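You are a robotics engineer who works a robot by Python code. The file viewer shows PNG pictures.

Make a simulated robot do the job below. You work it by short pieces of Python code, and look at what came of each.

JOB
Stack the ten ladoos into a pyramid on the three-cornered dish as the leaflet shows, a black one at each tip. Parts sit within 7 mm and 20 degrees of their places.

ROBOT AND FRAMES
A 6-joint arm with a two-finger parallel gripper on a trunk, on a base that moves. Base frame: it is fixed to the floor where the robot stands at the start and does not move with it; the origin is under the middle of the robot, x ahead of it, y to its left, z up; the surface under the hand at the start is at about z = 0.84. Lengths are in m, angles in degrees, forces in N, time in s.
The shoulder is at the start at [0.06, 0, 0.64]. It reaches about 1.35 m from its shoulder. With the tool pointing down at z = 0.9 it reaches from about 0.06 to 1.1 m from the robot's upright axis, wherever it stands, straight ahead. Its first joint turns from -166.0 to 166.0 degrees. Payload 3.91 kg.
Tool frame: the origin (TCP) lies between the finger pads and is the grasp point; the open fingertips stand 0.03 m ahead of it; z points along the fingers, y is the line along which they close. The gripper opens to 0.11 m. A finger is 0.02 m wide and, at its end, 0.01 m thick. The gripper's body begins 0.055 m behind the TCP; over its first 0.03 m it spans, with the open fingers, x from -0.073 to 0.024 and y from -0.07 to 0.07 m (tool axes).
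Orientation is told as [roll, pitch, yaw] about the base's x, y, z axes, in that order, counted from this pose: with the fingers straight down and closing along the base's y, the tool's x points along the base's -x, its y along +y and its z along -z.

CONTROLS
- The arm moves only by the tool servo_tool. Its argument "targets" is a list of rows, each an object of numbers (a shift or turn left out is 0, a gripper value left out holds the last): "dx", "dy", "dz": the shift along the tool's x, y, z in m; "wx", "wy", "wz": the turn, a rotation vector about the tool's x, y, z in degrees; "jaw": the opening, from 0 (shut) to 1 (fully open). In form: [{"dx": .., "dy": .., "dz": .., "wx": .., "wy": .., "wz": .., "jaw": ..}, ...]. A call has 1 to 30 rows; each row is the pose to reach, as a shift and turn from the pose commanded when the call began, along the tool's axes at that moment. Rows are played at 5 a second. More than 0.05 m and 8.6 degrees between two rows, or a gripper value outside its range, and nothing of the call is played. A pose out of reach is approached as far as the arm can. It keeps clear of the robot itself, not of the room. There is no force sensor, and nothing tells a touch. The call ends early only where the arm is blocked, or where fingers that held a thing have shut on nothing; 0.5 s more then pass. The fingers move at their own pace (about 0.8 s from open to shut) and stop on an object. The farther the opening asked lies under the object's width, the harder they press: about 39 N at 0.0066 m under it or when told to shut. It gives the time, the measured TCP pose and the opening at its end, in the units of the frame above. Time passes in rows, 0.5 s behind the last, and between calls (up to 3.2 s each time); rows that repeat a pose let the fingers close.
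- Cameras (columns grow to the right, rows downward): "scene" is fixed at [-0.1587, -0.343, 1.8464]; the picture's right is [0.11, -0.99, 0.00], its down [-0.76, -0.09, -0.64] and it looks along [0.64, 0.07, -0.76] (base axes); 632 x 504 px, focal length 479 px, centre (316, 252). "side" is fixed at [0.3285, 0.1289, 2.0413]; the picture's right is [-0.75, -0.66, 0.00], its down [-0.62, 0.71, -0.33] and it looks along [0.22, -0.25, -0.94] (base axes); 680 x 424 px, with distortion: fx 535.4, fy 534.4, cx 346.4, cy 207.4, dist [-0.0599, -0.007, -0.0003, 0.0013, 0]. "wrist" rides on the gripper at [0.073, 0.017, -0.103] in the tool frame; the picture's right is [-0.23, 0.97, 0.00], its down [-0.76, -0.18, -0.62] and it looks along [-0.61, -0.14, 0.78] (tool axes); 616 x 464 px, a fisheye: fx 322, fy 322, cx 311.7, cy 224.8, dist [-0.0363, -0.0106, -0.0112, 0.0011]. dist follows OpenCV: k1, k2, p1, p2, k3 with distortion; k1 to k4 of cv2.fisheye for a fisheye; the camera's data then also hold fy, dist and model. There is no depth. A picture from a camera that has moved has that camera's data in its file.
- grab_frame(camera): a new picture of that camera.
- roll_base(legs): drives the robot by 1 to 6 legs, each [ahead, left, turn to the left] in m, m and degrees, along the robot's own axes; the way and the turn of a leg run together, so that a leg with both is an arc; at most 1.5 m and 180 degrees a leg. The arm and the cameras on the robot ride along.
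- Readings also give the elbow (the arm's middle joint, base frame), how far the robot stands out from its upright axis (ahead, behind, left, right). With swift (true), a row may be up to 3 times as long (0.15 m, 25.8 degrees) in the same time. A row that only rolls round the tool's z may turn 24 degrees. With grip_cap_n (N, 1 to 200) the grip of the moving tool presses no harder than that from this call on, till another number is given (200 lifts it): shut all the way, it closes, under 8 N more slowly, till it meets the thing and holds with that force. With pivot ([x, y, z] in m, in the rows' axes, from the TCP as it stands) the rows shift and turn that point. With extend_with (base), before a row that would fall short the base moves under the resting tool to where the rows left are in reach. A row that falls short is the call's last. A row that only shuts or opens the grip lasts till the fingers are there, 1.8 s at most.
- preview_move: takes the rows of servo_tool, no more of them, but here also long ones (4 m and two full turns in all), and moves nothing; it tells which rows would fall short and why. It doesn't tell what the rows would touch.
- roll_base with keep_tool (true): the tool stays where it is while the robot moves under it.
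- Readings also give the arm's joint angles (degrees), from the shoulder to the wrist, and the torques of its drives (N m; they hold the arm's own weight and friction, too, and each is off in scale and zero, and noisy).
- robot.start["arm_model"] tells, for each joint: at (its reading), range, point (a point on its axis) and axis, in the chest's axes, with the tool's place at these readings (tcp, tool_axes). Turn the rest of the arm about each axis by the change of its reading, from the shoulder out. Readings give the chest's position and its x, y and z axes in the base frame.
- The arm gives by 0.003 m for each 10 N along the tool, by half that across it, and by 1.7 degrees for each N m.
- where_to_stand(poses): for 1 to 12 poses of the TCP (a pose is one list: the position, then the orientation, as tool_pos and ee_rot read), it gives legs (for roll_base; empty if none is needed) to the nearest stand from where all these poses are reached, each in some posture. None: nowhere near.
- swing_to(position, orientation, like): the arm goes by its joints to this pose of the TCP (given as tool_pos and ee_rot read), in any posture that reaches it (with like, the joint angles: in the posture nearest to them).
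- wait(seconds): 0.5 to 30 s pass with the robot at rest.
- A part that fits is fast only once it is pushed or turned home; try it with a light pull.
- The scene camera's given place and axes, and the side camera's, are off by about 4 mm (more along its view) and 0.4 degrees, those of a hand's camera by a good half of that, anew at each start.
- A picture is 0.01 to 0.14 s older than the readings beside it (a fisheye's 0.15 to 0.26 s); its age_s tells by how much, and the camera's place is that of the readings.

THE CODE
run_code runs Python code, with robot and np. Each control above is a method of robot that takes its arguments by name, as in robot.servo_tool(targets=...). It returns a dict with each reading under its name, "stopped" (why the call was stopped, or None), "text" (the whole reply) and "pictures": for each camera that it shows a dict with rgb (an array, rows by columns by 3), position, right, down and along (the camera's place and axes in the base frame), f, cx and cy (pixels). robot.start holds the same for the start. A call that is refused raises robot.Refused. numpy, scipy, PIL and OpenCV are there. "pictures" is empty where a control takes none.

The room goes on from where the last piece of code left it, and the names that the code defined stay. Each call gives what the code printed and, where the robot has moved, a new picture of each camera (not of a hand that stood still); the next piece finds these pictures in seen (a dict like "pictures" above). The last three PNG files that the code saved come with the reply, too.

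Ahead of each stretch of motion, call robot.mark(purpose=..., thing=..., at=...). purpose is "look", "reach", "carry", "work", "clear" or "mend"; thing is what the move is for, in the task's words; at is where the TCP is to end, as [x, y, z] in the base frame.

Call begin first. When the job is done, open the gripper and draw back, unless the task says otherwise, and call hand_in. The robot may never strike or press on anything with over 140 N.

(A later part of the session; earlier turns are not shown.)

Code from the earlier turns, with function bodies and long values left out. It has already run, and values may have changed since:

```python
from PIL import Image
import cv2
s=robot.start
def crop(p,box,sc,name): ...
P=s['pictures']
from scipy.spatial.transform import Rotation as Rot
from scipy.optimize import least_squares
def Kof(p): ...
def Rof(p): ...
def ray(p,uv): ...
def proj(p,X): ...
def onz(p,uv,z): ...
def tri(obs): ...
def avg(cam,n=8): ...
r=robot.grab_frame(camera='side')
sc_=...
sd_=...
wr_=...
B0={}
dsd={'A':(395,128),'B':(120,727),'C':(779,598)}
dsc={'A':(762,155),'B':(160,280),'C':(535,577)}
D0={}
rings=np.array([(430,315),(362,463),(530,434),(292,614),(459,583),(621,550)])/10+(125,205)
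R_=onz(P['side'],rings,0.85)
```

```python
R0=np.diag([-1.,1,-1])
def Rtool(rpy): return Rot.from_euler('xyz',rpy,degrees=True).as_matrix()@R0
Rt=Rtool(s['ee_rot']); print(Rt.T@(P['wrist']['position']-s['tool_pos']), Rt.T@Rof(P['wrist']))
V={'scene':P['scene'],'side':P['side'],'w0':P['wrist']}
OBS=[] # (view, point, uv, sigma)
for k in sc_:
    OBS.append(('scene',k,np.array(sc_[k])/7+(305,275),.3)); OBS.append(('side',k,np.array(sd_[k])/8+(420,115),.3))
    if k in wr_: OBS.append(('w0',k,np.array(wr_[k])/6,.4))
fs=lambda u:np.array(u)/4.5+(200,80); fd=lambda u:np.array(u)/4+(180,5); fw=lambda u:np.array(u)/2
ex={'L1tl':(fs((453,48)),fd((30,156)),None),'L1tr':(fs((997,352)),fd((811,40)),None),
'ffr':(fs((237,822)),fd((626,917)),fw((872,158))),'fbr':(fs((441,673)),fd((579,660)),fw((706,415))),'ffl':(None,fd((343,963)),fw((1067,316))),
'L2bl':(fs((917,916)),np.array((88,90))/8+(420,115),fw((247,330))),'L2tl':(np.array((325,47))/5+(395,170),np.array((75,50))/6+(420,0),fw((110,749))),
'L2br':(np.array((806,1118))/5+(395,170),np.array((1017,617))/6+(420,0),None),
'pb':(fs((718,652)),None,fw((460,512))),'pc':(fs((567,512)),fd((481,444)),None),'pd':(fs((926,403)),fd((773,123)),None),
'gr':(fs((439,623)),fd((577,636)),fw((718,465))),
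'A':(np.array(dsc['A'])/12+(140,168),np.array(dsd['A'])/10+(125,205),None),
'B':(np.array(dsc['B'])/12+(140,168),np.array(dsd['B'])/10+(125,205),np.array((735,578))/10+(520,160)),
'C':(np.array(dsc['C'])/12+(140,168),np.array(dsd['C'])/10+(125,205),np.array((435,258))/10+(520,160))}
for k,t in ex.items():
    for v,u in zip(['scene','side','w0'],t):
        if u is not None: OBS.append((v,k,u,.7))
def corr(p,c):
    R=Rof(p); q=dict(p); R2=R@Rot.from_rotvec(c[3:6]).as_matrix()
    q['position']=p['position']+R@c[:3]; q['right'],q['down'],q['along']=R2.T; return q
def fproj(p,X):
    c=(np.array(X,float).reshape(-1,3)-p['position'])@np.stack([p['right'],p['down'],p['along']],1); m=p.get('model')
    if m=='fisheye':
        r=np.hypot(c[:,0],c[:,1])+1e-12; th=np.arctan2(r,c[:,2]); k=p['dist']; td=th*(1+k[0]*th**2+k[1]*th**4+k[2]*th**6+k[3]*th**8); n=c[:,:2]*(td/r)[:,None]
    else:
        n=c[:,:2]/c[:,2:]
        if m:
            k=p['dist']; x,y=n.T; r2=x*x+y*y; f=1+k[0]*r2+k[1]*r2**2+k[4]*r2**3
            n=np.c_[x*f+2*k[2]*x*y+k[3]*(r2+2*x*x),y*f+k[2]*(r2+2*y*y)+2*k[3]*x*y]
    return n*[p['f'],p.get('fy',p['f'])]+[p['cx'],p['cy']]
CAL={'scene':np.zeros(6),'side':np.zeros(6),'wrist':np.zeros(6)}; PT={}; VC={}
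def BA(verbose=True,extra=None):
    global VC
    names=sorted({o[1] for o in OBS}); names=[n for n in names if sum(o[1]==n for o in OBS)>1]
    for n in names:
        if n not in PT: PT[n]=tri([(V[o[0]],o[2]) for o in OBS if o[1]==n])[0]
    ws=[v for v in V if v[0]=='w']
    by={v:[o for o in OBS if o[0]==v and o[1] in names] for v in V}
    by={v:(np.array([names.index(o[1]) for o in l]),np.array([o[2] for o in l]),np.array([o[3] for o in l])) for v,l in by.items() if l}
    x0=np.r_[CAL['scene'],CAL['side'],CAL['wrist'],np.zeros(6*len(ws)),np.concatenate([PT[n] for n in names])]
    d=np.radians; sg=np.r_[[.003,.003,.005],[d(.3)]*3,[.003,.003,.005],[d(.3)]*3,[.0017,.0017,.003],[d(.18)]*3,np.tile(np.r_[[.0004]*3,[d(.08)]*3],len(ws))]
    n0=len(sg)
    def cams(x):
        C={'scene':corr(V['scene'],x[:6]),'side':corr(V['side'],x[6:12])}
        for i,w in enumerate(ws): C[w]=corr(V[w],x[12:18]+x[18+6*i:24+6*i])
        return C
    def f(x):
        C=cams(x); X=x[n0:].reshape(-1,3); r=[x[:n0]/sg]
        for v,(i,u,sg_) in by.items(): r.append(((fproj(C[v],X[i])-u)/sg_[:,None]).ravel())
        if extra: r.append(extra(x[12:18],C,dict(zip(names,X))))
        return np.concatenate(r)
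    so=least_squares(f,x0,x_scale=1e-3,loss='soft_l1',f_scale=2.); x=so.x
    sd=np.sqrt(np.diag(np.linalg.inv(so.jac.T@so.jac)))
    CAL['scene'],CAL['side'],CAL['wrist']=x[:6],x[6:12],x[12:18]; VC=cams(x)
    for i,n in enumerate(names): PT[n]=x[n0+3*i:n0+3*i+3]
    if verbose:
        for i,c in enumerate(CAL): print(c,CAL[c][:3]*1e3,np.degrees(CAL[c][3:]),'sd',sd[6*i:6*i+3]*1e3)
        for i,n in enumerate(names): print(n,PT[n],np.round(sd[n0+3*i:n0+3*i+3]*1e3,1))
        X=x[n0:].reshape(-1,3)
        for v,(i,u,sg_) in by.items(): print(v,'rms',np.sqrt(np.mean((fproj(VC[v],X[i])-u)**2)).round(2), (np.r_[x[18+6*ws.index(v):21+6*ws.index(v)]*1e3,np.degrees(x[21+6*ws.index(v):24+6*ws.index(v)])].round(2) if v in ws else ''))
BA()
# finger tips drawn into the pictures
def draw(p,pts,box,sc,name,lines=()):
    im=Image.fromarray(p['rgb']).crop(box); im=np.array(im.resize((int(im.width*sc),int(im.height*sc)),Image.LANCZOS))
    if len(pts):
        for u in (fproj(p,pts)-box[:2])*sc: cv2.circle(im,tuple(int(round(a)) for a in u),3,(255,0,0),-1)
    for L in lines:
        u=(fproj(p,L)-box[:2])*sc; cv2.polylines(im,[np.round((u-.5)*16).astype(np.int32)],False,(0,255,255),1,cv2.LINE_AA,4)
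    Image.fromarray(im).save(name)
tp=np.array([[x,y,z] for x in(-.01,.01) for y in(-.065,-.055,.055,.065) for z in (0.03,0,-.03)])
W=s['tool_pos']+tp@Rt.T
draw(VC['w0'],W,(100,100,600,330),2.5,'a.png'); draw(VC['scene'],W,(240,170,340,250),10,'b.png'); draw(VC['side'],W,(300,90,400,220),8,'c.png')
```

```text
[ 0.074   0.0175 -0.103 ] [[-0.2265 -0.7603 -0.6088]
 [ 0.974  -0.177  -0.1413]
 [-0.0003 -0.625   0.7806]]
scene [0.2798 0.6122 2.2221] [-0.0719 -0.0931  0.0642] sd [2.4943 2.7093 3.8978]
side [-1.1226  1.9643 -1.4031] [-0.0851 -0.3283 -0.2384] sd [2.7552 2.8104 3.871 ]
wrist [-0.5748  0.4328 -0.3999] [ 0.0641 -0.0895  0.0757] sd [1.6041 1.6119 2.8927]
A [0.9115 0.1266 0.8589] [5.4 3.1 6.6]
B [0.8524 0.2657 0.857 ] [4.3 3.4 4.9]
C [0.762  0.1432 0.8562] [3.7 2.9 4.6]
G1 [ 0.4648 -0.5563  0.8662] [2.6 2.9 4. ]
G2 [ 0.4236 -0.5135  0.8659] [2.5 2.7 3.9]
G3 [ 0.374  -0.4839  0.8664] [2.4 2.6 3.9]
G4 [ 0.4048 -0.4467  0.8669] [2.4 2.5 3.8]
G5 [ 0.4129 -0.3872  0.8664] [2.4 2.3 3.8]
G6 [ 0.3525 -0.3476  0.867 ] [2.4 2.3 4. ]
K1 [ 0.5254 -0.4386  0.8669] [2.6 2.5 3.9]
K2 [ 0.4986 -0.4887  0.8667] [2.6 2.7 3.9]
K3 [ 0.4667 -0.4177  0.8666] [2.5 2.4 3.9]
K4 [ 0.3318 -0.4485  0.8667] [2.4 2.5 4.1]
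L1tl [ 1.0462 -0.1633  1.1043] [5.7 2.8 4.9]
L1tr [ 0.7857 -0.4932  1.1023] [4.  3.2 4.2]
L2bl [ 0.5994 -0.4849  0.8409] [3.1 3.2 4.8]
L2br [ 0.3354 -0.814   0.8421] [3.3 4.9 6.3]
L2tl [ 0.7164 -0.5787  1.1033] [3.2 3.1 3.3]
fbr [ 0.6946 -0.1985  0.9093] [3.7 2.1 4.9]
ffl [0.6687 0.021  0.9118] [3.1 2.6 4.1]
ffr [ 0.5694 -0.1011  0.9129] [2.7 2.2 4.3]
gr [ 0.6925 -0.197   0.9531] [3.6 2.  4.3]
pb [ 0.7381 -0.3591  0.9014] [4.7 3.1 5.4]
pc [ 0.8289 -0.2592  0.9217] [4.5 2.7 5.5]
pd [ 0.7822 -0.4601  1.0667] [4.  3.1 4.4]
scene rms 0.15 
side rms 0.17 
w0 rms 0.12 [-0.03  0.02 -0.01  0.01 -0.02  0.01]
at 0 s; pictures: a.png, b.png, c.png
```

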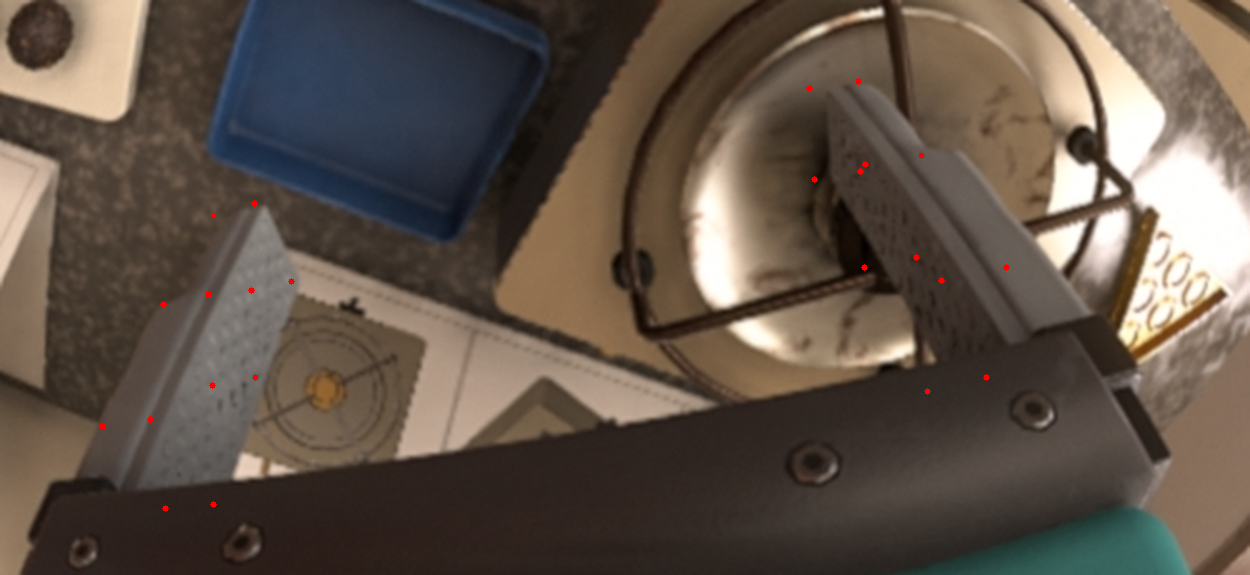

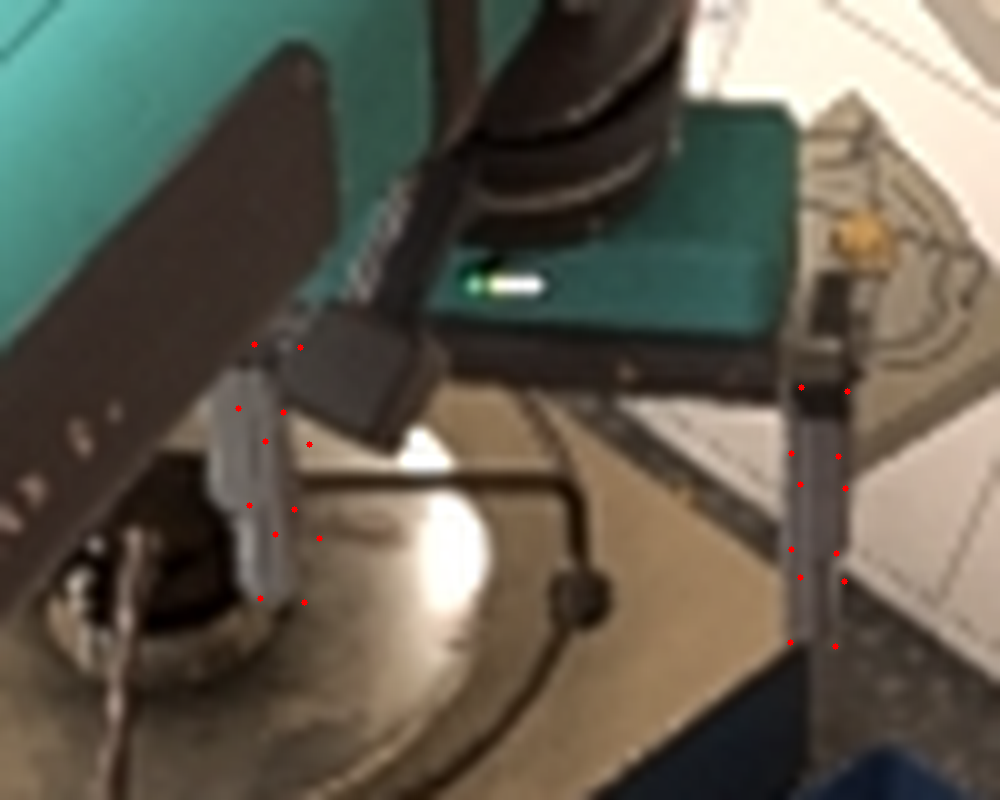

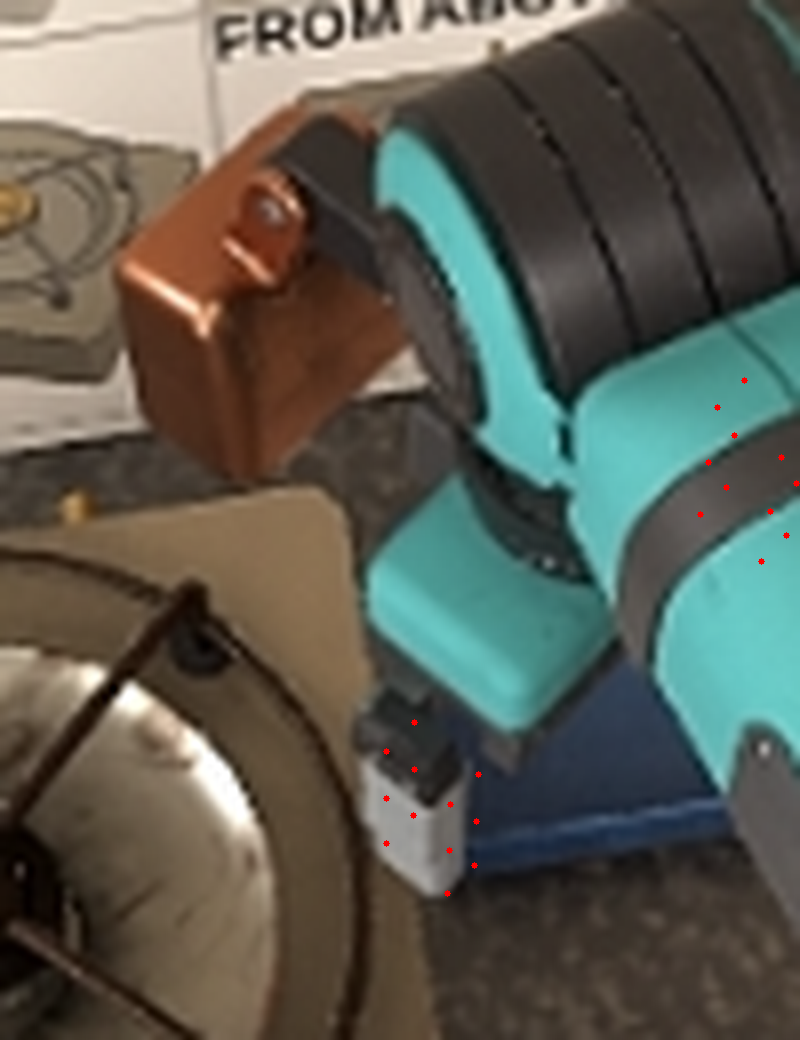

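```python
cur=s
def clear(name,yaw,left,op=0.052):
    a=np.radians(yaw); ex_=np.array([np.cos(a),np.sin(a)]); ey=np.array([-np.sin(a),np.cos(a)]); m=1
    for n in left:
        if n==name: continue
        d=(PT[n]-PT[name])[:2]; x=abs(d@ex_); y=abs(d@ey)
        m=min(m,np.hypot(max(x-.01,0),max(y-op/2-.011,.0175-y,0))-.018)
    return m
left=list(sc_)
for n in ['G6','G5','G4','K3','K4','K1','G3','G2','G1','K2']:
    print(n,[(y,round(clear(n,y,left)*1e3)) for y in range(-90,46,15)]); left.remove(n)
def rows_from(poses):
    p0=np.array(cur['tool_pos']); Rc=Rtool(cur['ee_rot']); rows=[]
    for pos,rpy,jaw in poses:
        d=Rc.T@(np.array(pos)-p0); w=Rot.from_matrix(Rc.T@Rtool(rpy)).as_rotvec(degrees=True)
        r=dict(dx=d[0],dy=d[1],dz=d[2],wx=w[0],wy=w[1],wz=w[2]); 
        if jaw is not None: r['jaw']=float(np.clip(jaw/0.11,0,1))
        rows.append({k:round(float(v),5) for k,v in r.items()})
    return rows
def sm(t): t=np.clip(t,0,1); return t*t*(3-2*t)
def path(way,rad=0.06):
    way=[np.array(w,float) for w in way]; pts=[way[0]]
    for i in range(1,len(way)-1):
        a,b,c=way[i-1:i+2]; la,lc=np.linalg.norm(a-b),np.linalg.norm(c-b)
        r1,r2=rad[i-1] if not np.isscalar(rad) else (min(rad,la/2),min(rad,lc/2))
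        p,q=b+(a-b)/la*r1,b+(c-b)/lc*r2
        for t in np.linspace(0,1,40): pts.append((1-t)**2*p+2*t*(1-t)*b+t*t*q)
    pts.append(way[-1]); pts=np.array(pts); S=np.r_[0,np.cumsum(np.linalg.norm(np.diff(pts,axis=0),axis=1))]
    return pts,S
def timed(pts,S,vmax=0.235,a0=0.35,a1=0.2):
    ss=np.linspace(0,S[-1],2000); m=(ss[1:]+ss[:-1])/2
    v=np.minimum(vmax,np.minimum(np.sqrt(2*a0*m),np.sqrt(2*a1*(S[-1]-m)))); T=np.r_[0,np.cumsum(np.diff(ss)/v)]
    n=int(np.ceil(T[-1]/.2)); sq=np.interp(np.arange(1,n+1)/n*T[-1],T,ss)
    return np.stack([np.interp(sq,S,pts[:,i]) for i in range(3)],1),sq
def plan(way,yaw,jaw=None,rad=0.06,s0=0.,s1=0.,**kw):
    pts,S=path([cur['tool_pos']]+list(way),rad); Q,sq=timed(pts,S,**kw); r0=np.array(cur['ee_rot'],float); r1=np.array([0,0,yaw]); out=[]
    for q,a in zip(Q,sq):
        t=sm((a-s0)/(S[-1]-s1-s0)); out.append((q,r0+(r1-r0)*t,None if jaw is None or t==0 else cur['width']+(jaw-cur['width'])*t))
    return out
def go(poses,**kw):
    global cur
    cur=robot.servo_tool(targets=rows_from(poses),**kw)
    print('rows',len(poses),'t',cur['clock'],'pos',cur['tool_pos'],'err mm',np.round((np.array(cur['tool_pos'])-poses[-1][0])*1e3,1),'rot',cur['ee_rot'],'w',cur['width'],'stopped',cur['stopped'])
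    return cur
tgt=np.r_[PT['G6'][:2],0.955]
pl=plan([np.r_[tgt[:2],1.04],tgt],-20,jaw=0.054,rad=[(0.15,0.07)])
print(len(pl)); print(robot.preview_move(targets=rows_from(pl))['text'])
print(robot.where_to_stand(poses=[[0.88,0.15,0.885,0,0,83],[0.88,0.15,0.885,0,0,-37],[0.85,0.22,1.05,0,0,22],[0.46,-0.556,0.89,0,0,-37],[0.33,-0.35,0.89,0,0,-37]])['text'])
```

```text
G6 [(-90, 20), (-75, 27), (-60, 37), (-45, 43), (-30, 46), (-15, 41), (0, 33), (15, 24), (30, 18), (45, 16)]
G5 [(-90, 8), (-75, 16), (-60, 19), (-45, 10), (-30, 4), (-15, 5), (0, 4), (15, 5), (30, 9), (45, 6)]
G4 [(-90, 9), (-75, 0), (-60, -7), (-45, -7), (-30, -7), (-15, -6), (0, 3), (15, 11), (30, 13), (45, 16)]
K3 [(-90, 6), (-75, 11), (-60, 20), (-45, 28), (-30, 34), (-15, 28), (0, 22), (15, 22), (30, 14), (45, 8)]
K4 [(-90, 8), (-75, 17), (-60, 24), (-45, 29), (-30, 27), (-15, 22), (0, 14), (15, 5), (30, -1), (45, 0)]
K1 [(-90, 22), (-75, 13), (-60, 5), (-45, 1), (-30, 2), (-15, 1), (0, 3), (15, 11), (30, 20), (45, 26)]
G3 [(-90, 5), (-75, 14), (-60, 23), (-45, 28), (-30, 33), (-15, 28), (0, 22), (15, 13), (30, 5), (45, 2)]
G2 [(-90, 15), (-75, 24), (-60, 23), (-45, 24), (-30, 29), (-15, 23), (0, 14), (15, 6), (30, 3), (45, 4)]
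G1 [(-90, 40), (-75, 30), (-60, 23), (-45, 19), (-30, 20), (-15, 19), (0, 21), (15, 27), (30, 35), (45, 44)]
K2 [(-90, 1000), (-75, 1000), (-60, 1000), (-45, 1000), (-30, 1000), (-15, 1000), (0, 1000), (15, 1000), (30, 1000), (45, 1000)]
12
every row is in reach
legs: [[0.15, 0.0, 0.0]]
at 0 s; pictures: scene, wrist, side
```

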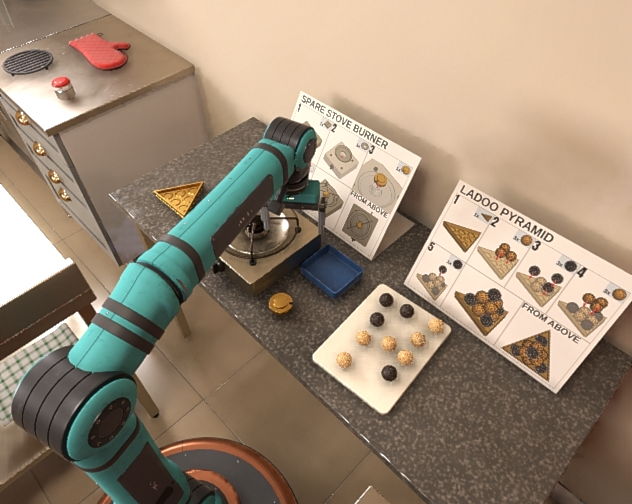

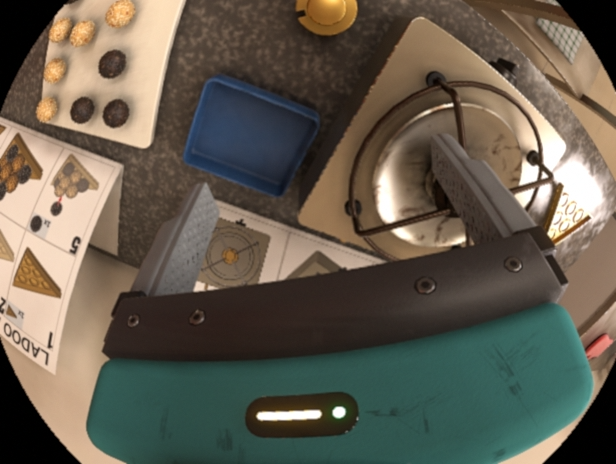

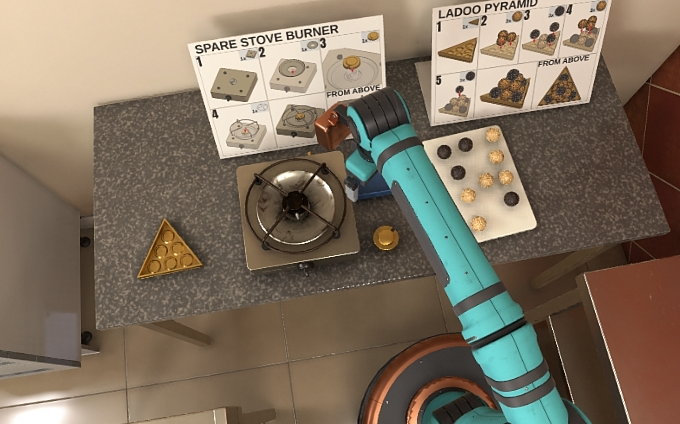

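```python
for q in [[0.88,0.15,0.885,0,0,83],[0.88,0.15,0.885,0,0,-97],[0.88,0.15,0.885,0,0,-37],[0.85,0.22,0.885,0,0,83],[0.85,0.22,1.05,0,0,22],[0.88,0.15,1.07,0,0,-37],[0.46,-0.556,0.89,0,0,-37],[0.33,-0.35,0.89,0,0,-37]]:
    print(q,robot.preview_move(targets=rows_from([(q[:3],q[3:],None)]))['text'],'|',robot.where_to_stand(poses=[q])['text'])
```

```text
[0.88, 0.15, 0.885, 0, 0, 83] every row is in reach | legs: [[0.075, 0.0, 0.0]]
[0.88, 0.15, 0.885, 0, 0, -97] every row is in reach | legs: [[0.075, 0.0, 0.0]]
[0.88, 0.15, 0.885, 0, 0, -37] every row is in reach | legs: [[0.075, 0.0, 0.0]]
[0.85, 0.22, 0.885, 0, 0, 83] every row is in reach | legs: [[0.075, 0.0, 0.0]]
[0.85, 0.22, 1.05, 0, 0, 22] every row is in reach | legs: [[0.15, 0.0, 0.0]]
[0.88, 0.15, 1.07, 0, 0, -37] every row is in reach | legs: [[0.225, 0.0, 0.0]]
[0.46, -0.556, 0.89, 0, 0, -37] every row is in reach | legs: []
[0.33, -0.35, 0.89, 0, 0, -37] every row is in reach | legs: []
at 0 s; pictures: scene, wrist, side
```

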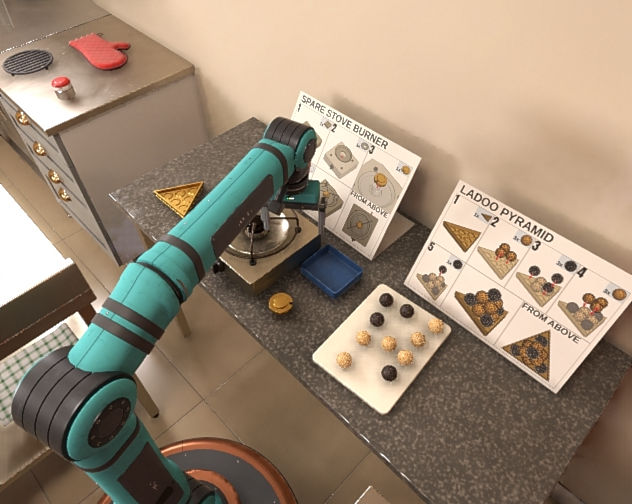

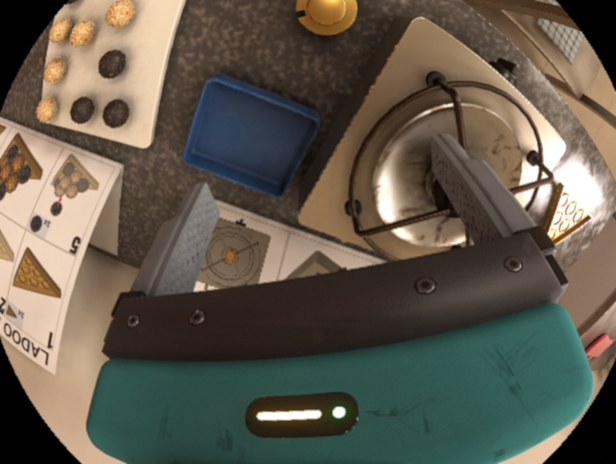

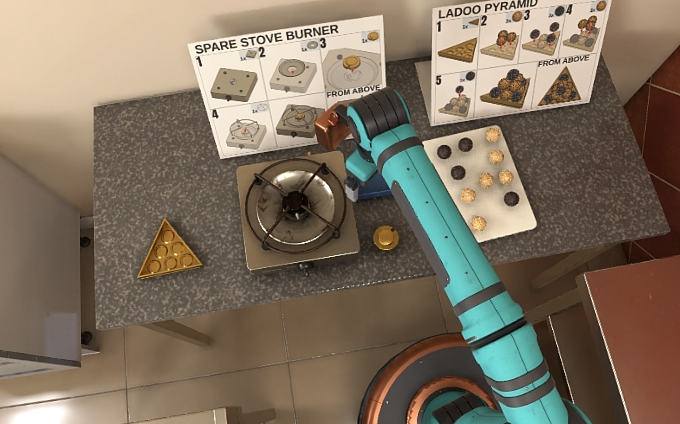

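```python
tgt=np.r_[PT['G6'][:2],0.945]
pl=plan([np.r_[tgt[:2],1.03],tgt],-30,jaw=0.056,rad=[(0.17,0.075)])
robot.mark(purpose='reach',thing='golden ladoo',at=[*map(float,PT['G6'][:2]),0.891])
r=go(pl); V['w1']=r['pictures']['wrist']; RD={'w0':s,'w1':r}
Rt=Rtool(r['ee_rot']); print(Rt.T@(V['w1']['position']-r['tool_pos']), Rt.T@Rof(V['w1']), list(r['pictures']))
```

```text
rows 12 t 4.0 pos [0.3508, -0.3467, 0.9458] err mm [-1.7  0.9  0.8] rot [0.3, -0.1, -29.8] w 0.058 stopped None
Traceback (most recent call last):
  File "code8", line 5, in <module>
    r=go(pl); V['w1']=r['pictures']['wrist']; RD={'w0':s,'w1':r}
                      ~~~~~~~~~~~~~^^^^^^^^^
KeyError: 'wrist'
at 4 s; pictures: scene, wrist, side
```

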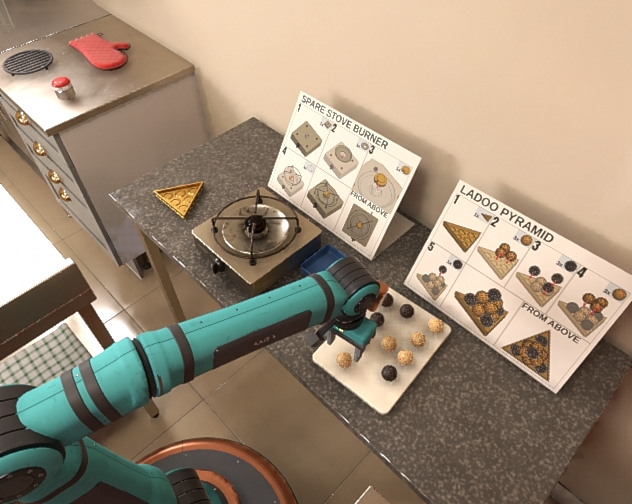

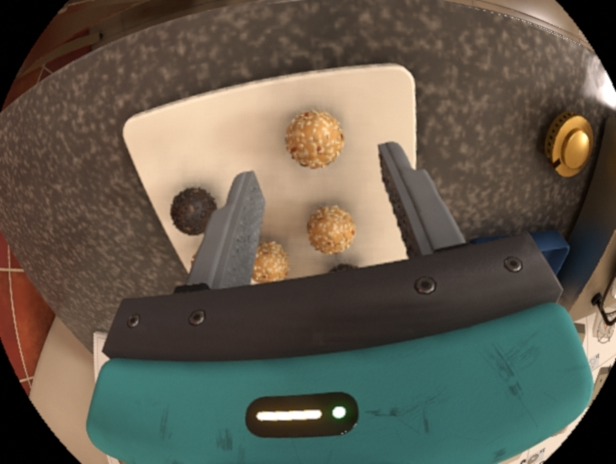

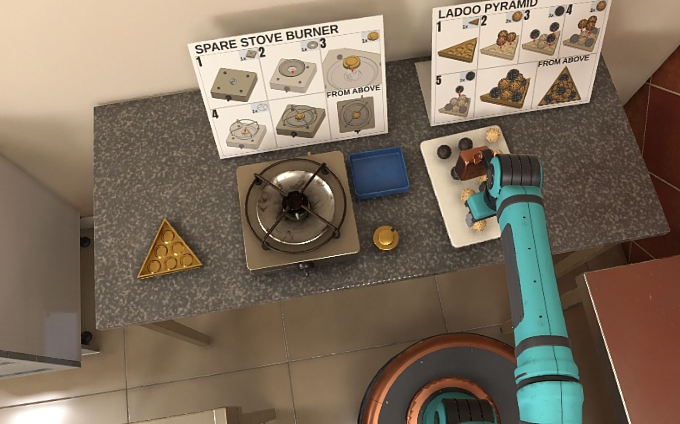

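```python
V['w1']=seen['wrist']; RD={'w0':s,'w1':cur}; S1=dict(seen)
Rt=Rtool(cur['ee_rot']); print(Rt.T@(V['w1']['position']-cur['tool_pos']), Rt.T@Rof(V['w1'])); print(cur['text'])
from scipy.ndimage import map_coordinates, gaussian_filter
def rect(p,X,half,N=300):
    d=X-p['position']; L=np.linalg.norm(d); d/=L; e1=p['right']-d*(p['right']@d); e1/=np.linalg.norm(e1); e2=np.cross(d,e1)
    g=(np.arange(N)-(N-1)/2)/(N/2)*half/L; gx,gy=np.meshgrid(g,g)
    u=fproj(p,p['position']+d+gx.reshape(-1,1)*e1+gy.reshape(-1,1)*e2).reshape(N,N,2).astype(np.float32)-.5
    return cv2.remap(p['rgb'],u[...,0],u[...,1],cv2.INTER_CUBIC),(d,e1,e2,half/L/(N/2))
def fitball(p,X,kind,R=0.0178,win=0.3,arc=None):
    N=300; X=np.array(X,float); im,(d,e1,e2,k)=rect(p,X,R*1.6,N); f=im.astype(float)
    F=(f[...,0]-f[...,2])/(f.sum(2)+30)*3 if kind=='G' else -np.log(f.sum(2)/3+40)
    F=gaussian_filter(F,1.5); c=np.array([(N-1)/2]*2); r=N/2/1.6; an=np.radians(np.arange(0,360,3.))
    if arc is not None: an=np.concatenate([np.radians(np.arange(a,b,2.)) for a,b in arc])
    rng=np.random.default_rng(0)
    for it,w in enumerate([win,.12]):
        rr=np.arange(r*(1-w),r*(1+w),.5); xs=c[0]+np.cos(an)[:,None]*rr; ys=c[1]+np.sin(an)[:,None]*rr
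        g=-np.gradient(map_coordinates(F,[ys,xs],order=1,mode='nearest'),axis=1); j=g.argmax(1); E=np.c_[xs[np.arange(len(an)),j],ys[np.arange(len(an)),j]]
        best=None
        for t in range(600):
            q=E[rng.choice(len(E),3,replace=False)]
            try: z=np.linalg.solve(np.c_[2*q,np.ones(3)],(q**2).sum(1))
            except: continue
            r_=np.sqrt(z[2]+z[0]**2+z[1]**2)
            if abs(r_/(N/3.2)-1)>.1: continue
            inl=np.abs(np.linalg.norm(E-z[:2],axis=1)-r_)<3
            if best is None or inl.sum()>best.sum(): best=inl
        q=E[best]; z=np.linalg.lstsq(np.c_[2*q,np.ones(len(q))],(q**2).sum(1),rcond=None)[0]; c=z[:2]; r=np.sqrt(z[2]+c@c)
    dd=d+(c[0]-(N-1)/2)*k*e1+(c[1]-(N-1)/2)*k*e2; dd/=np.linalg.norm(dd)
    for e,b in zip(E,best): cv2.circle(im,(int(e[0]),int(e[1])),1,(0,255,0) if b else (255,0,0),-1)
    cv2.circle(im,(int(c[0]*16),int(c[1]*16)),int(r*16),(0,200,255),1,cv2.LINE_AA,4)
    return dict(uv=fproj(p,p['position']+dd)[0],dir=dd,sin=np.sin(np.arctan(r*k)),im=im,n=best.mean())
def sheet(ims,name,w=4):
    ims=list(ims); 
    while len(ims)%w: ims.append(np.zeros_like(ims[0]))
    Image.fromarray(np.vstack([np.hstack(ims[i:i+w]) for i in range(0,len(ims),w)])).save(name)
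SZ=[]; ims=[]
for v,ns in [('w0',['K1','K2','K3','G1','G2','G3','G4','G5']),('w1',['G6','G5','K4','G4'])]:
    p=corr(V[v],CAL['wrist'])
    for n in ns:
        b=fitball(p,PT[n],n[0]); ims.append(b['im']); print(v,n,b['uv'],fproj(p,PT[n])[0],round(b['n'],2),b['sin']*np.linalg.norm(PT[n]-p['position']))
        OBS[:]=[o for o in OBS if (o[0],o[1])!=(v,n)]; OBS.append((v,n,b['uv'],.4)); SZ.append((v,n,b['sin']))
sheet(ims,'a.png'); BA()
tp=np.array([[x,y,z] for x in(-.01,.01) for y in(-.039,-.029,.029,.039) for z in (0.03,0)])
draw(VC['w1'],cur['tool_pos']+tp@Rt.T,(170,90,490,310),4,'b.png')
```

```text
[ 0.072   0.0174 -0.1013] [[-0.2279 -0.7601 -0.6086]
 [ 0.9737 -0.177  -0.1435]
 [ 0.0013 -0.6253  0.7804]]
clock: 4.0
tool_pos: [0.3508, -0.3467, 0.9458]
ee_rot: [0.3, -0.1, -29.8]
width: 0.058
joint angles: [50.2, -13.4, 0.0, 116.1, 0.3, 77.2, -20.4]
joint torques: [1.05, -8.1, -1.13, -20.07, -0.05, -0.04, 0.03]
elbow: [0.0014, 0.0714, 1.2279]
joints allow a turn about the tool's z of: [190.0, -150.0]
robot x, y, heading: [-0.0024, -0.0004, -0.2]
stands out: [0.474, 0.305, 0.305, 0.433]
chest position: [0.0617, -0.0007, 0.6392]
chest axes: [[1.0, 0.0, -0.0015], [0.0, 1.0, 0.0007], [0.0015, -0.0007, 1.0]]
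w0 K1 [116.0434 113.6026] [115.9694 113.3608] 0.93 0.0167793367997126
w0 K2 [ 82.2426 110.3439] [ 82.2594 110.0476] 0.92 0.016856281202185908
w0 K3 [112.1489  64.1806] [112.2118  63.9064] 0.88 0.016849999539746512
w0 G1 [ 44.8326 110.0727] [ 46.8639 109.2903] 0.46 0.017585257895895705
w0 G2 [54.779  70.4394] [54.9813 70.654 ] 0.49 0.016785560268237146
w0 G3 [60.8974 30.5369] [60.2331 30.1409] 0.47 0.016945665499451302
w0 G4 [82.6664 33.861 ] [82.5506 33.2837] 0.44 0.01750213415687167
w0 G5 [120.3157  13.5928] [120.132   13.4226] 0.58 0.017639737848074787
w1 G6 [314.3547 139.6836] [312.5671 135.7701] 0.73 0.017227549403721863
w1 G5 [331.0405 230.0953] [329.437  226.9056] 0.66 0.01714570737533942
w1 K4 [193.804  211.5196] [191.9095 208.8497] 0.75 0.017116751152063944
w1 G4 [271.8301 265.1903] [266.6232 261.1062] 0.4 0.015933082603581193
scene [0.5315 0.7006 5.526 ] [-0.0031 -0.0569 -0.0646] sd [2.4726 2.6775 3.3849]
side [-0.7581  1.6341  1.4495] [-0.0175 -0.2815 -0.3026] sd [2.6954 2.7385 3.4535]
wrist [-2.0706  0.9622 -1.3844] [ 0.0224 -0.1223  0.029 ] sd [1.6267 1.5139 2.6845]
A [0.9093 0.124  0.8617] [4.9 2.7 6.5]
B [0.8505 0.2624 0.8593] [3.8 2.9 4.8]
C [0.7606 0.1404 0.8585] [3.2 2.5 4.5]
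G1 [ 0.4642 -0.5555  0.8731] [2.2 3.  3.4]
G2 [ 0.4238 -0.5134  0.8697] [2.  2.8 3.3]
G3 [ 0.3753 -0.4845  0.8686] [1.9 2.7 3.3]
G4 [ 0.4067 -0.4461  0.8712] [1.9 2.5 3.1]
G5 [ 0.4135 -0.3885  0.8691] [1.8 2.3 3.1]
G6 [ 0.353  -0.349   0.8705] [1.7 2.2 3.5]
K1 [ 0.5256 -0.439   0.8703] [2.1 2.6 3.4]
K2 [ 0.4989 -0.4889  0.8703] [2.1 2.8 3.3]
K3 [ 0.4671 -0.4184  0.8702] [2.  2.5 3.3]
K4 [ 0.3325 -0.449   0.8699] [1.8 2.5 3.2]
L1tl [ 1.0434 -0.1639  1.1066] [5.3 2.8 4.8]
L1tr [ 0.7845 -0.4926  1.1049] [3.7 3.3 4. ]
L2bl [ 0.5991 -0.485   0.8445] [2.7 3.3 4.3]
L2br [ 0.3365 -0.8123  0.8471] [3.  4.8 5.6]
L2tl [ 0.7155 -0.5781  1.1056] [3.  3.3 3. ]
fbr [ 0.6938 -0.2     0.9117] [3.3 2.1 4.7]
ffl [0.6678 0.0187 0.9138] [2.6 2.3 4. ]
ffr [ 0.569  -0.1031  0.9151] [2.2 1.9 4.2]
gr [ 0.6918 -0.1985  0.9551] [3.2 2.  4.2]
pb [ 0.7366 -0.3595  0.905 ] [4.4 3.2 5.1]
pc [ 0.8274 -0.26    0.9248] [4.1 2.8 5.3]
pd [ 0.781  -0.4598  1.0694] [3.7 3.2 4.2]
scene rms 0.22 
side rms 0.23 
w0 rms 0.19 [-0.01  0.18  0.04 -0.02  0.01 -0.01]
w1 rms 0.39 [-0.09 -0.12 -0.06  0.02 -0.03  0.02]
at 4 s; pictures: a.png, b.png
```

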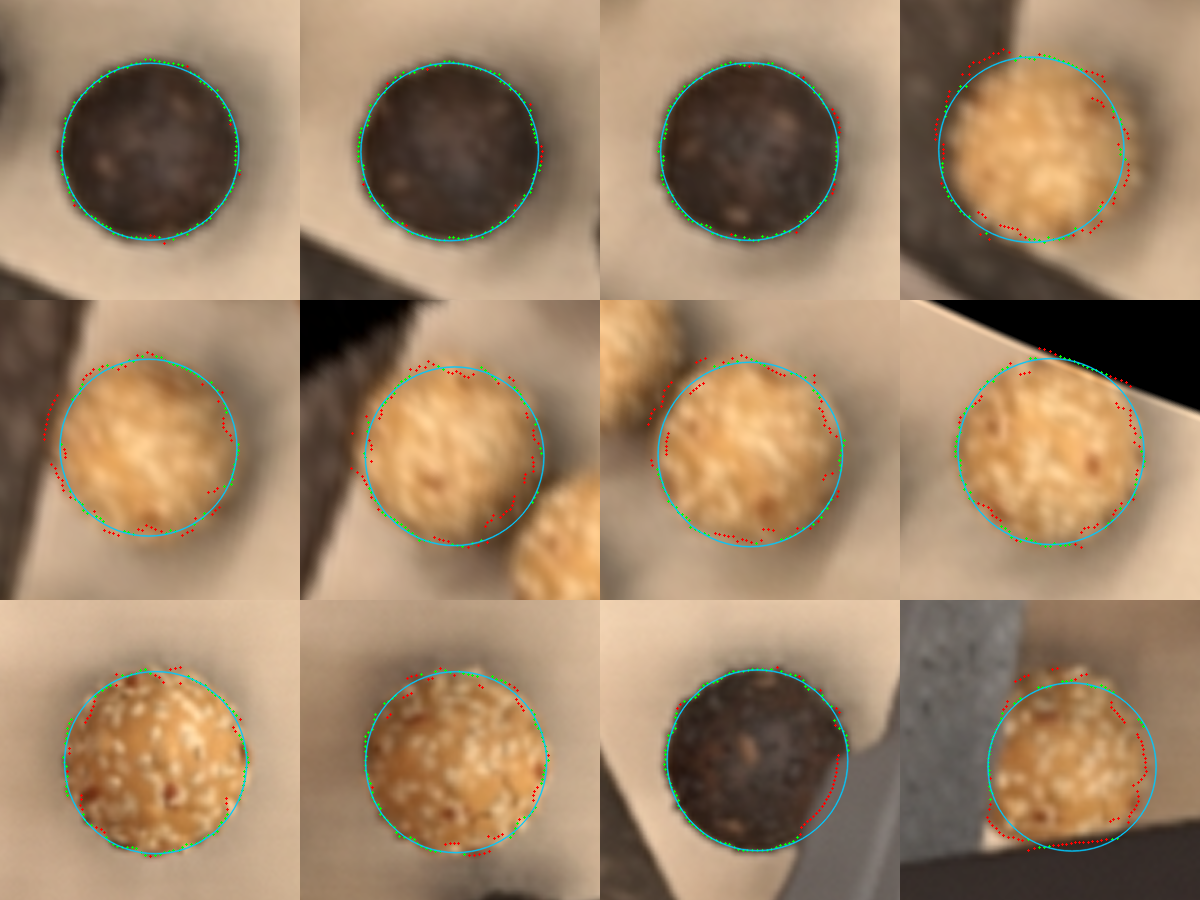

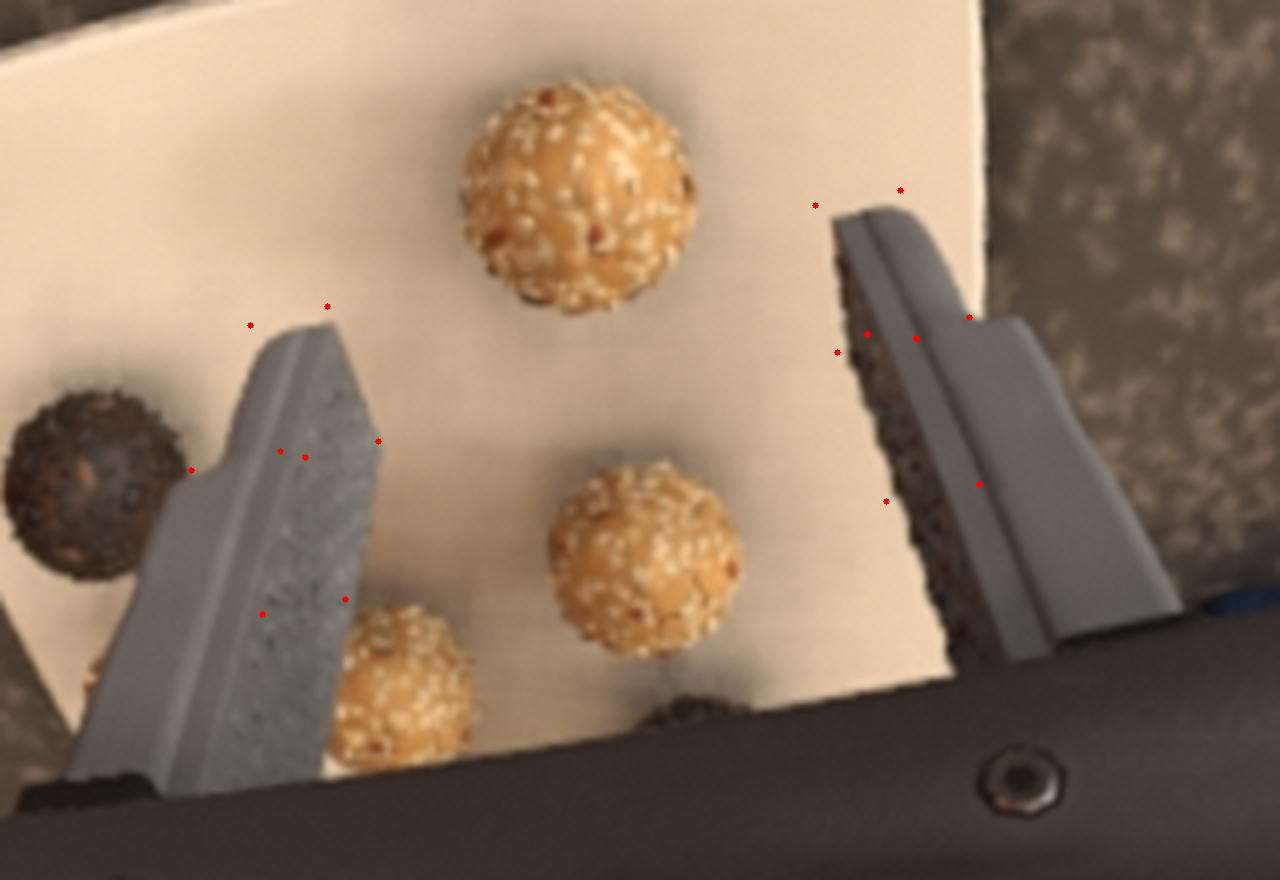

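```python
def tile(p,c,h=25,sc=10):
    im=Image.fromarray(p['rgb']).crop((c[0]-h,c[1]-h,c[0]+h,c[1]+h)); im=np.array(im.resize((2*h*sc,2*h*sc),Image.BICUBIC)); return im
sheet([tile(V['w0'],(210,200)),tile(V['w0'],(440,150)),tile(V['w1'],(255,188)),tile(V['w1'],(390,160))],'a.png',2)
crop(V['w1'],(100,40,616,240),2.4,'b.png')
crop(S1['side'],(360,120,550,260),6,'c.png')
```

```text
at 4 s; pictures: a.png, b.png, c.png
```

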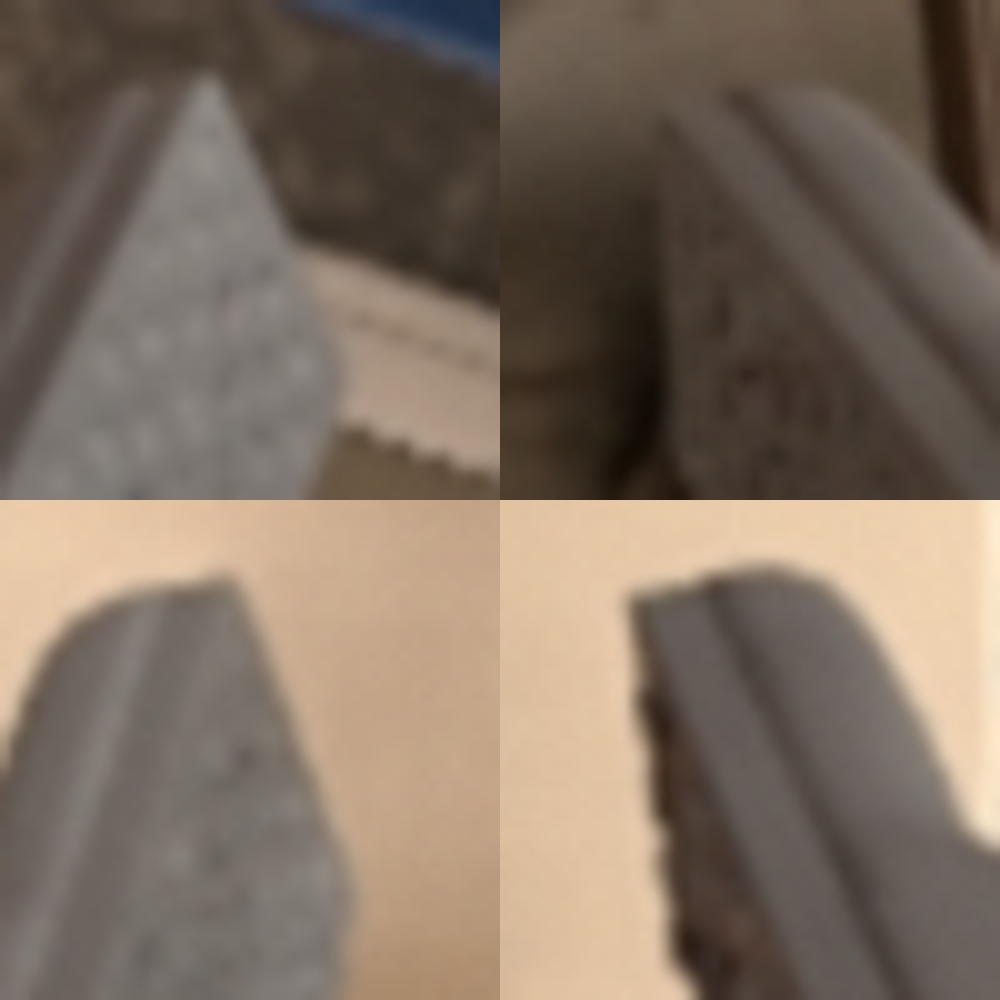

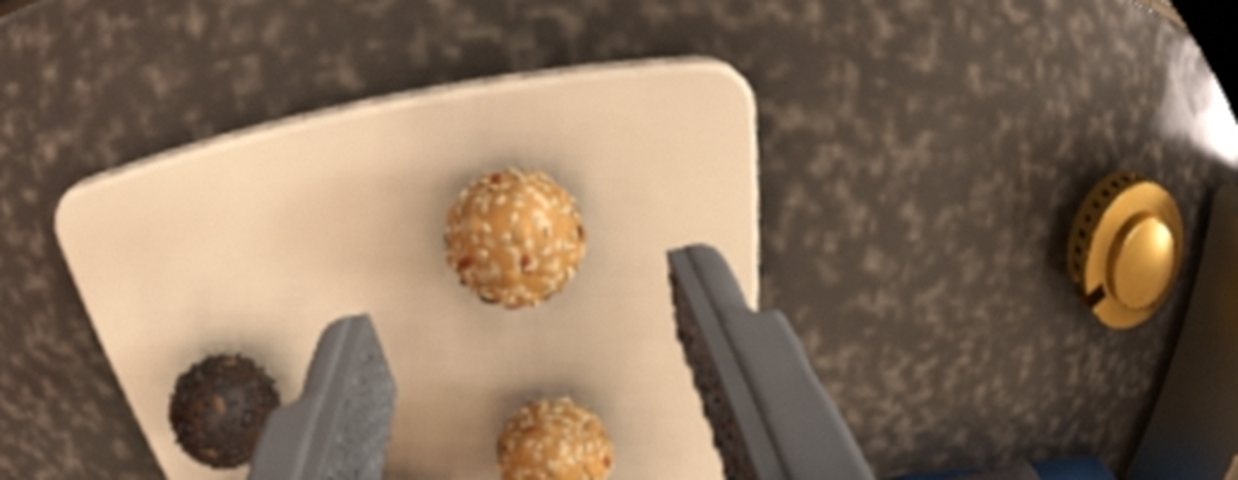

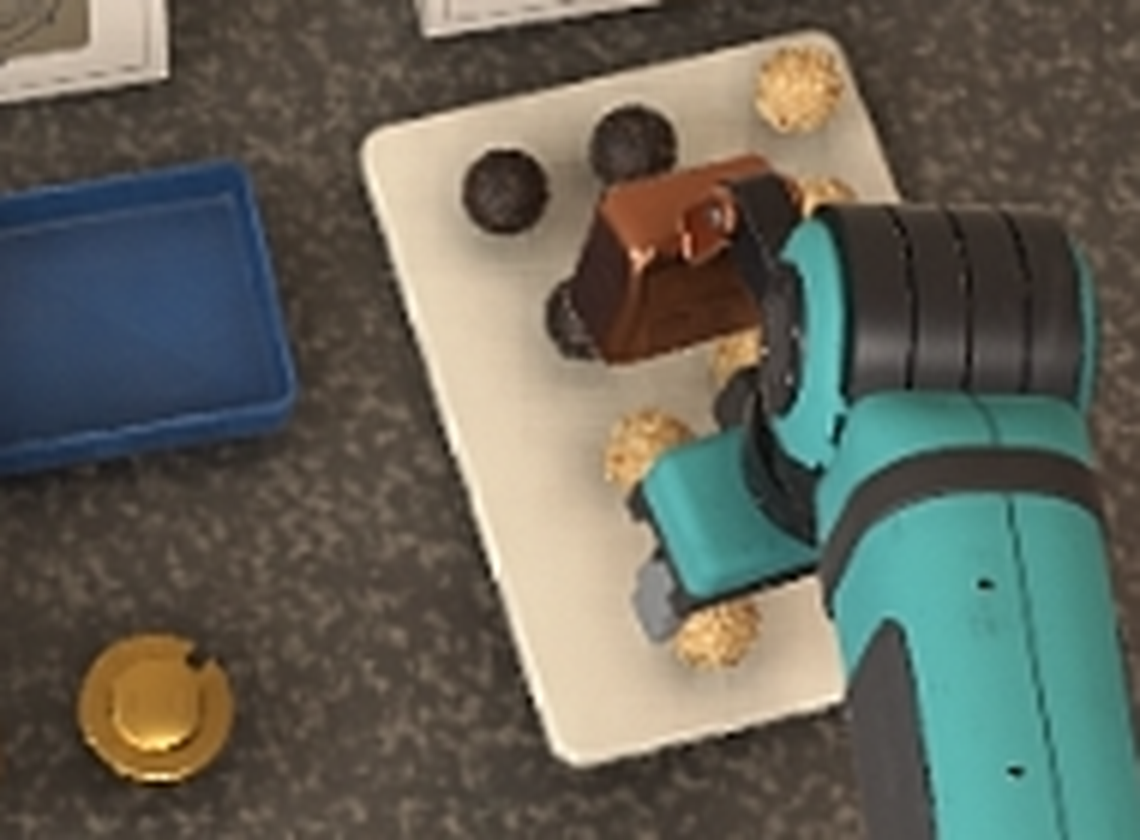

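```python
HP=np.array([0.073,0.017,-0.103])
_R=np.array([[-0.2272,-0.7602,-0.6087],[0.9738,-0.177,-0.1422],[0,-0.6251,0.7805]]); u_,_,vt=np.linalg.svd(_R); HR=u_@vt
PW=dict(V['w1']); PW['position']=HP; PW['right'],PW['down'],PW['along']=HR.T
def tcp_of(p):
    Rt=Rof(p)@HR.T; return p['position']-Rt@HP,Rt
for w in ['w0','w1']:
    t,Rt=tcp_of(V[w]); print(t,Rot.from_matrix(Rt@R0.T).as_euler('xyz',degrees=True),RD[w]['tool_pos'],RD[w]['ee_rot'])
FU=np.array([(206.0,181.8),(220.0,212.5),(430.6,135.0),(432,171),(253.5,170.0),(265.8,202.5),(377.7,144.4),(382.2,180.5)])
sx=np.array([1,-1,1,-1]*2); sy=np.array([-1,-1,1,1]*2); ww=np.array([.11]*4+[.058]*4)
def fpts(a,dw,z): return np.c_[sx*a,sy*(ww+dw)/2,np.full(8,z)]
def f(x):
    return np.r_[((fproj(corr(PW,x[:6]),fpts(x[6],np.repeat(x[7:9],4),x[9]))-FU)/.5).ravel(),x[:3]/.002,x[3:6]/np.radians(.2),(x[6]-.01)/.001,x[7:9]/.001,(x[9]-.03)/.001]
so=least_squares(f,np.r_[np.zeros(6),.01,0,0,.03],x_scale=1e-3); print(so.x[:3]*1e3,np.degrees(so.x[3:6]),so.x[6:]*1e3,so.fun.round(1))
OBS[:]=[o for o in OBS if not(o[0]=='w0' and o[1][0]=='G' and o[1] in wr_) and (o[0],o[1])!=('w1','G4')]
for k in wr_:
    if k[0]=='G': OBS.append(('w0',k,np.array(wr_[k])/6,.4))
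OBS+= [('side','cap',np.array((155,707))/6+(360,120),.5),('w1','cap',np.array((1146,262))/2.4+(100,40),.8),('scene','cap',fs((361,990)),.6)]
balls=list(sc_)
def extra(cw,C,X):
    z=np.array([X[n][2] for n in balls if n in X]); rr=np.array([sn*np.linalg.norm(X[n]-C[v]['position']) for v,n,sn in SZ if n[0]=='K'])
    return np.r_[((fproj(corr(PW,cw),fpts(so.x[6],np.repeat(so.x[7:9],4),so.x[9]))-FU)/1.5).ravel(),(z-z.mean())/.0004,(rr-rr.mean())/.0002]
BA(extra=extra)
print([(v,n,round(sn*np.linalg.norm(PT[n]-VC[v]['position'])*1e3,2)) for v,n,sn in SZ])
```

```text
[ 0.5666 -0.2126  1.0814] [0.1306 0.2008 0.0378] [0.5676, -0.2132, 1.0814] [0.1, 0.2, 0.0]
[ 0.3518 -0.347   0.9442] [  0.2338  -0.0953 -29.8445] [0.3508, -0.3467, 0.9458] [0.3, -0.1, -29.8]
[-3.1146 -0.648   0.7174] [ 0.0361 -0.0834  0.1219] [ 9.724  -0.0464  0.615  29.7589] [-0.5 -0.   0.4 -0.2 -0.2  1.2  0.5  0.6 -0.1 -0.4  0.2  0.3 -0.7 -0.5  0.3 -1.  -1.6 -0.3  0.4  0.2 -0.4  0.6 -0.3 -0.   0.6 -0.2]
scene [0.7808 1.0092 4.8699] [-0.1032 -0.0098 -0.0126] sd [2.4182 2.6241 2.8641]
side [-0.8659  1.7607  2.313 ] [-0.031  -0.2462 -0.2576] sd [2.6506 2.721  3.2193]
wrist [-2.9258 -0.5031  0.5095] [ 0.0628 -0.1364  0.0356] sd [0.4824 0.4809 0.8828]
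A [0.9106 0.1233 0.8573] [4.2 2.2 5.4]
B [0.8512 0.2621 0.8558] [2.9 2.5 3.2]
C [0.761  0.1399 0.8551] [2.4 2.1 3. ]
G1 [ 0.4646 -0.558   0.8665] [1.1 1.3 1.4]
G2 [ 0.4233 -0.5152  0.8664] [1.  1.2 1.4]
G3 [ 0.3739 -0.4858  0.8665] [1.  1.1 1.4]
G4 [ 0.4048 -0.4488  0.8666] [0.9 1.  1.4]
G5 [ 0.4129 -0.3893  0.8665] [0.9 0.8 1.4]
G6 [ 0.3528 -0.3501  0.8665] [0.7 0.7 1.4]
K1 [ 0.5252 -0.4408  0.8665] [1.1 1.  1.4]
K2 [ 0.4984 -0.4908  0.8665] [1.1 1.2 1.4]
K3 [ 0.4665 -0.42    0.8665] [1.  1.  1.4]
K4 [ 0.332  -0.4503  0.8665] [0.8 1.1 1.4]
L1tl [ 1.0449 -0.1655  1.1029] [4.4 2.  3.9]
L1tr [ 0.7849 -0.4946  1.1017] [3.  2.2 3.3]
L2bl [ 0.5989 -0.4869  0.8408] [1.7 2.1 3. ]
L2br [ 0.3354 -0.8152  0.8428] [2.2 3.4 4.6]
L2tl [ 0.7156 -0.58    1.1028] [1.9 1.9 1.7]
cap [ 0.4918 -0.1826  0.8661] [1.3 1.  1.8]
fbr [ 0.694  -0.201   0.9083] [2.7 1.  3.7]
ffl [0.668  0.0181 0.9107] [1.8 1.8 2.6]
ffr [ 0.5688 -0.1038  0.9119] [1.4 1.2 3. ]
gr [ 0.692  -0.1995  0.9519] [2.6 0.9 3.1]
pb [ 0.7371 -0.3612  0.9011] [3.7 2.2 4.1]
pc [ 0.8281 -0.2616  0.9209] [3.4 1.8 4.4]
pd [ 0.7814 -0.4618  1.0661] [3.  2.1 3.4]
scene rms 0.27 
side rms 0.19 
w0 rms 0.13 [ 0.01  0.18  0.04 -0.02 -0.01 -0.  ]
w1 rms 0.14 [-0.11 -0.11 -0.07  0.02 -0.01  0.  ]
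[('w0', 'K1', np.float64(16.75)), ('w0', 'K2', np.float64(16.82)), ('w0', 'K3', np.float64(16.81)), ('w0', 'G1', np.float64(17.53)), ('w0', 'G2', np.float64(16.72)), ('w0', 'G3', np.float64(16.9)), ('w0', 'G4', np.float64(17.47)), ('w0', 'G5', np.float64(17.58)), ('w1', 'G6', np.float64(17.24)), ('w1', 'G5', np.float64(17.14)), ('w1', 'K4', np.float64(17.09)), ('w1', 'G4', np.float64(15.96))]
at 4 s; pictures: none, as the robot has not moved
```

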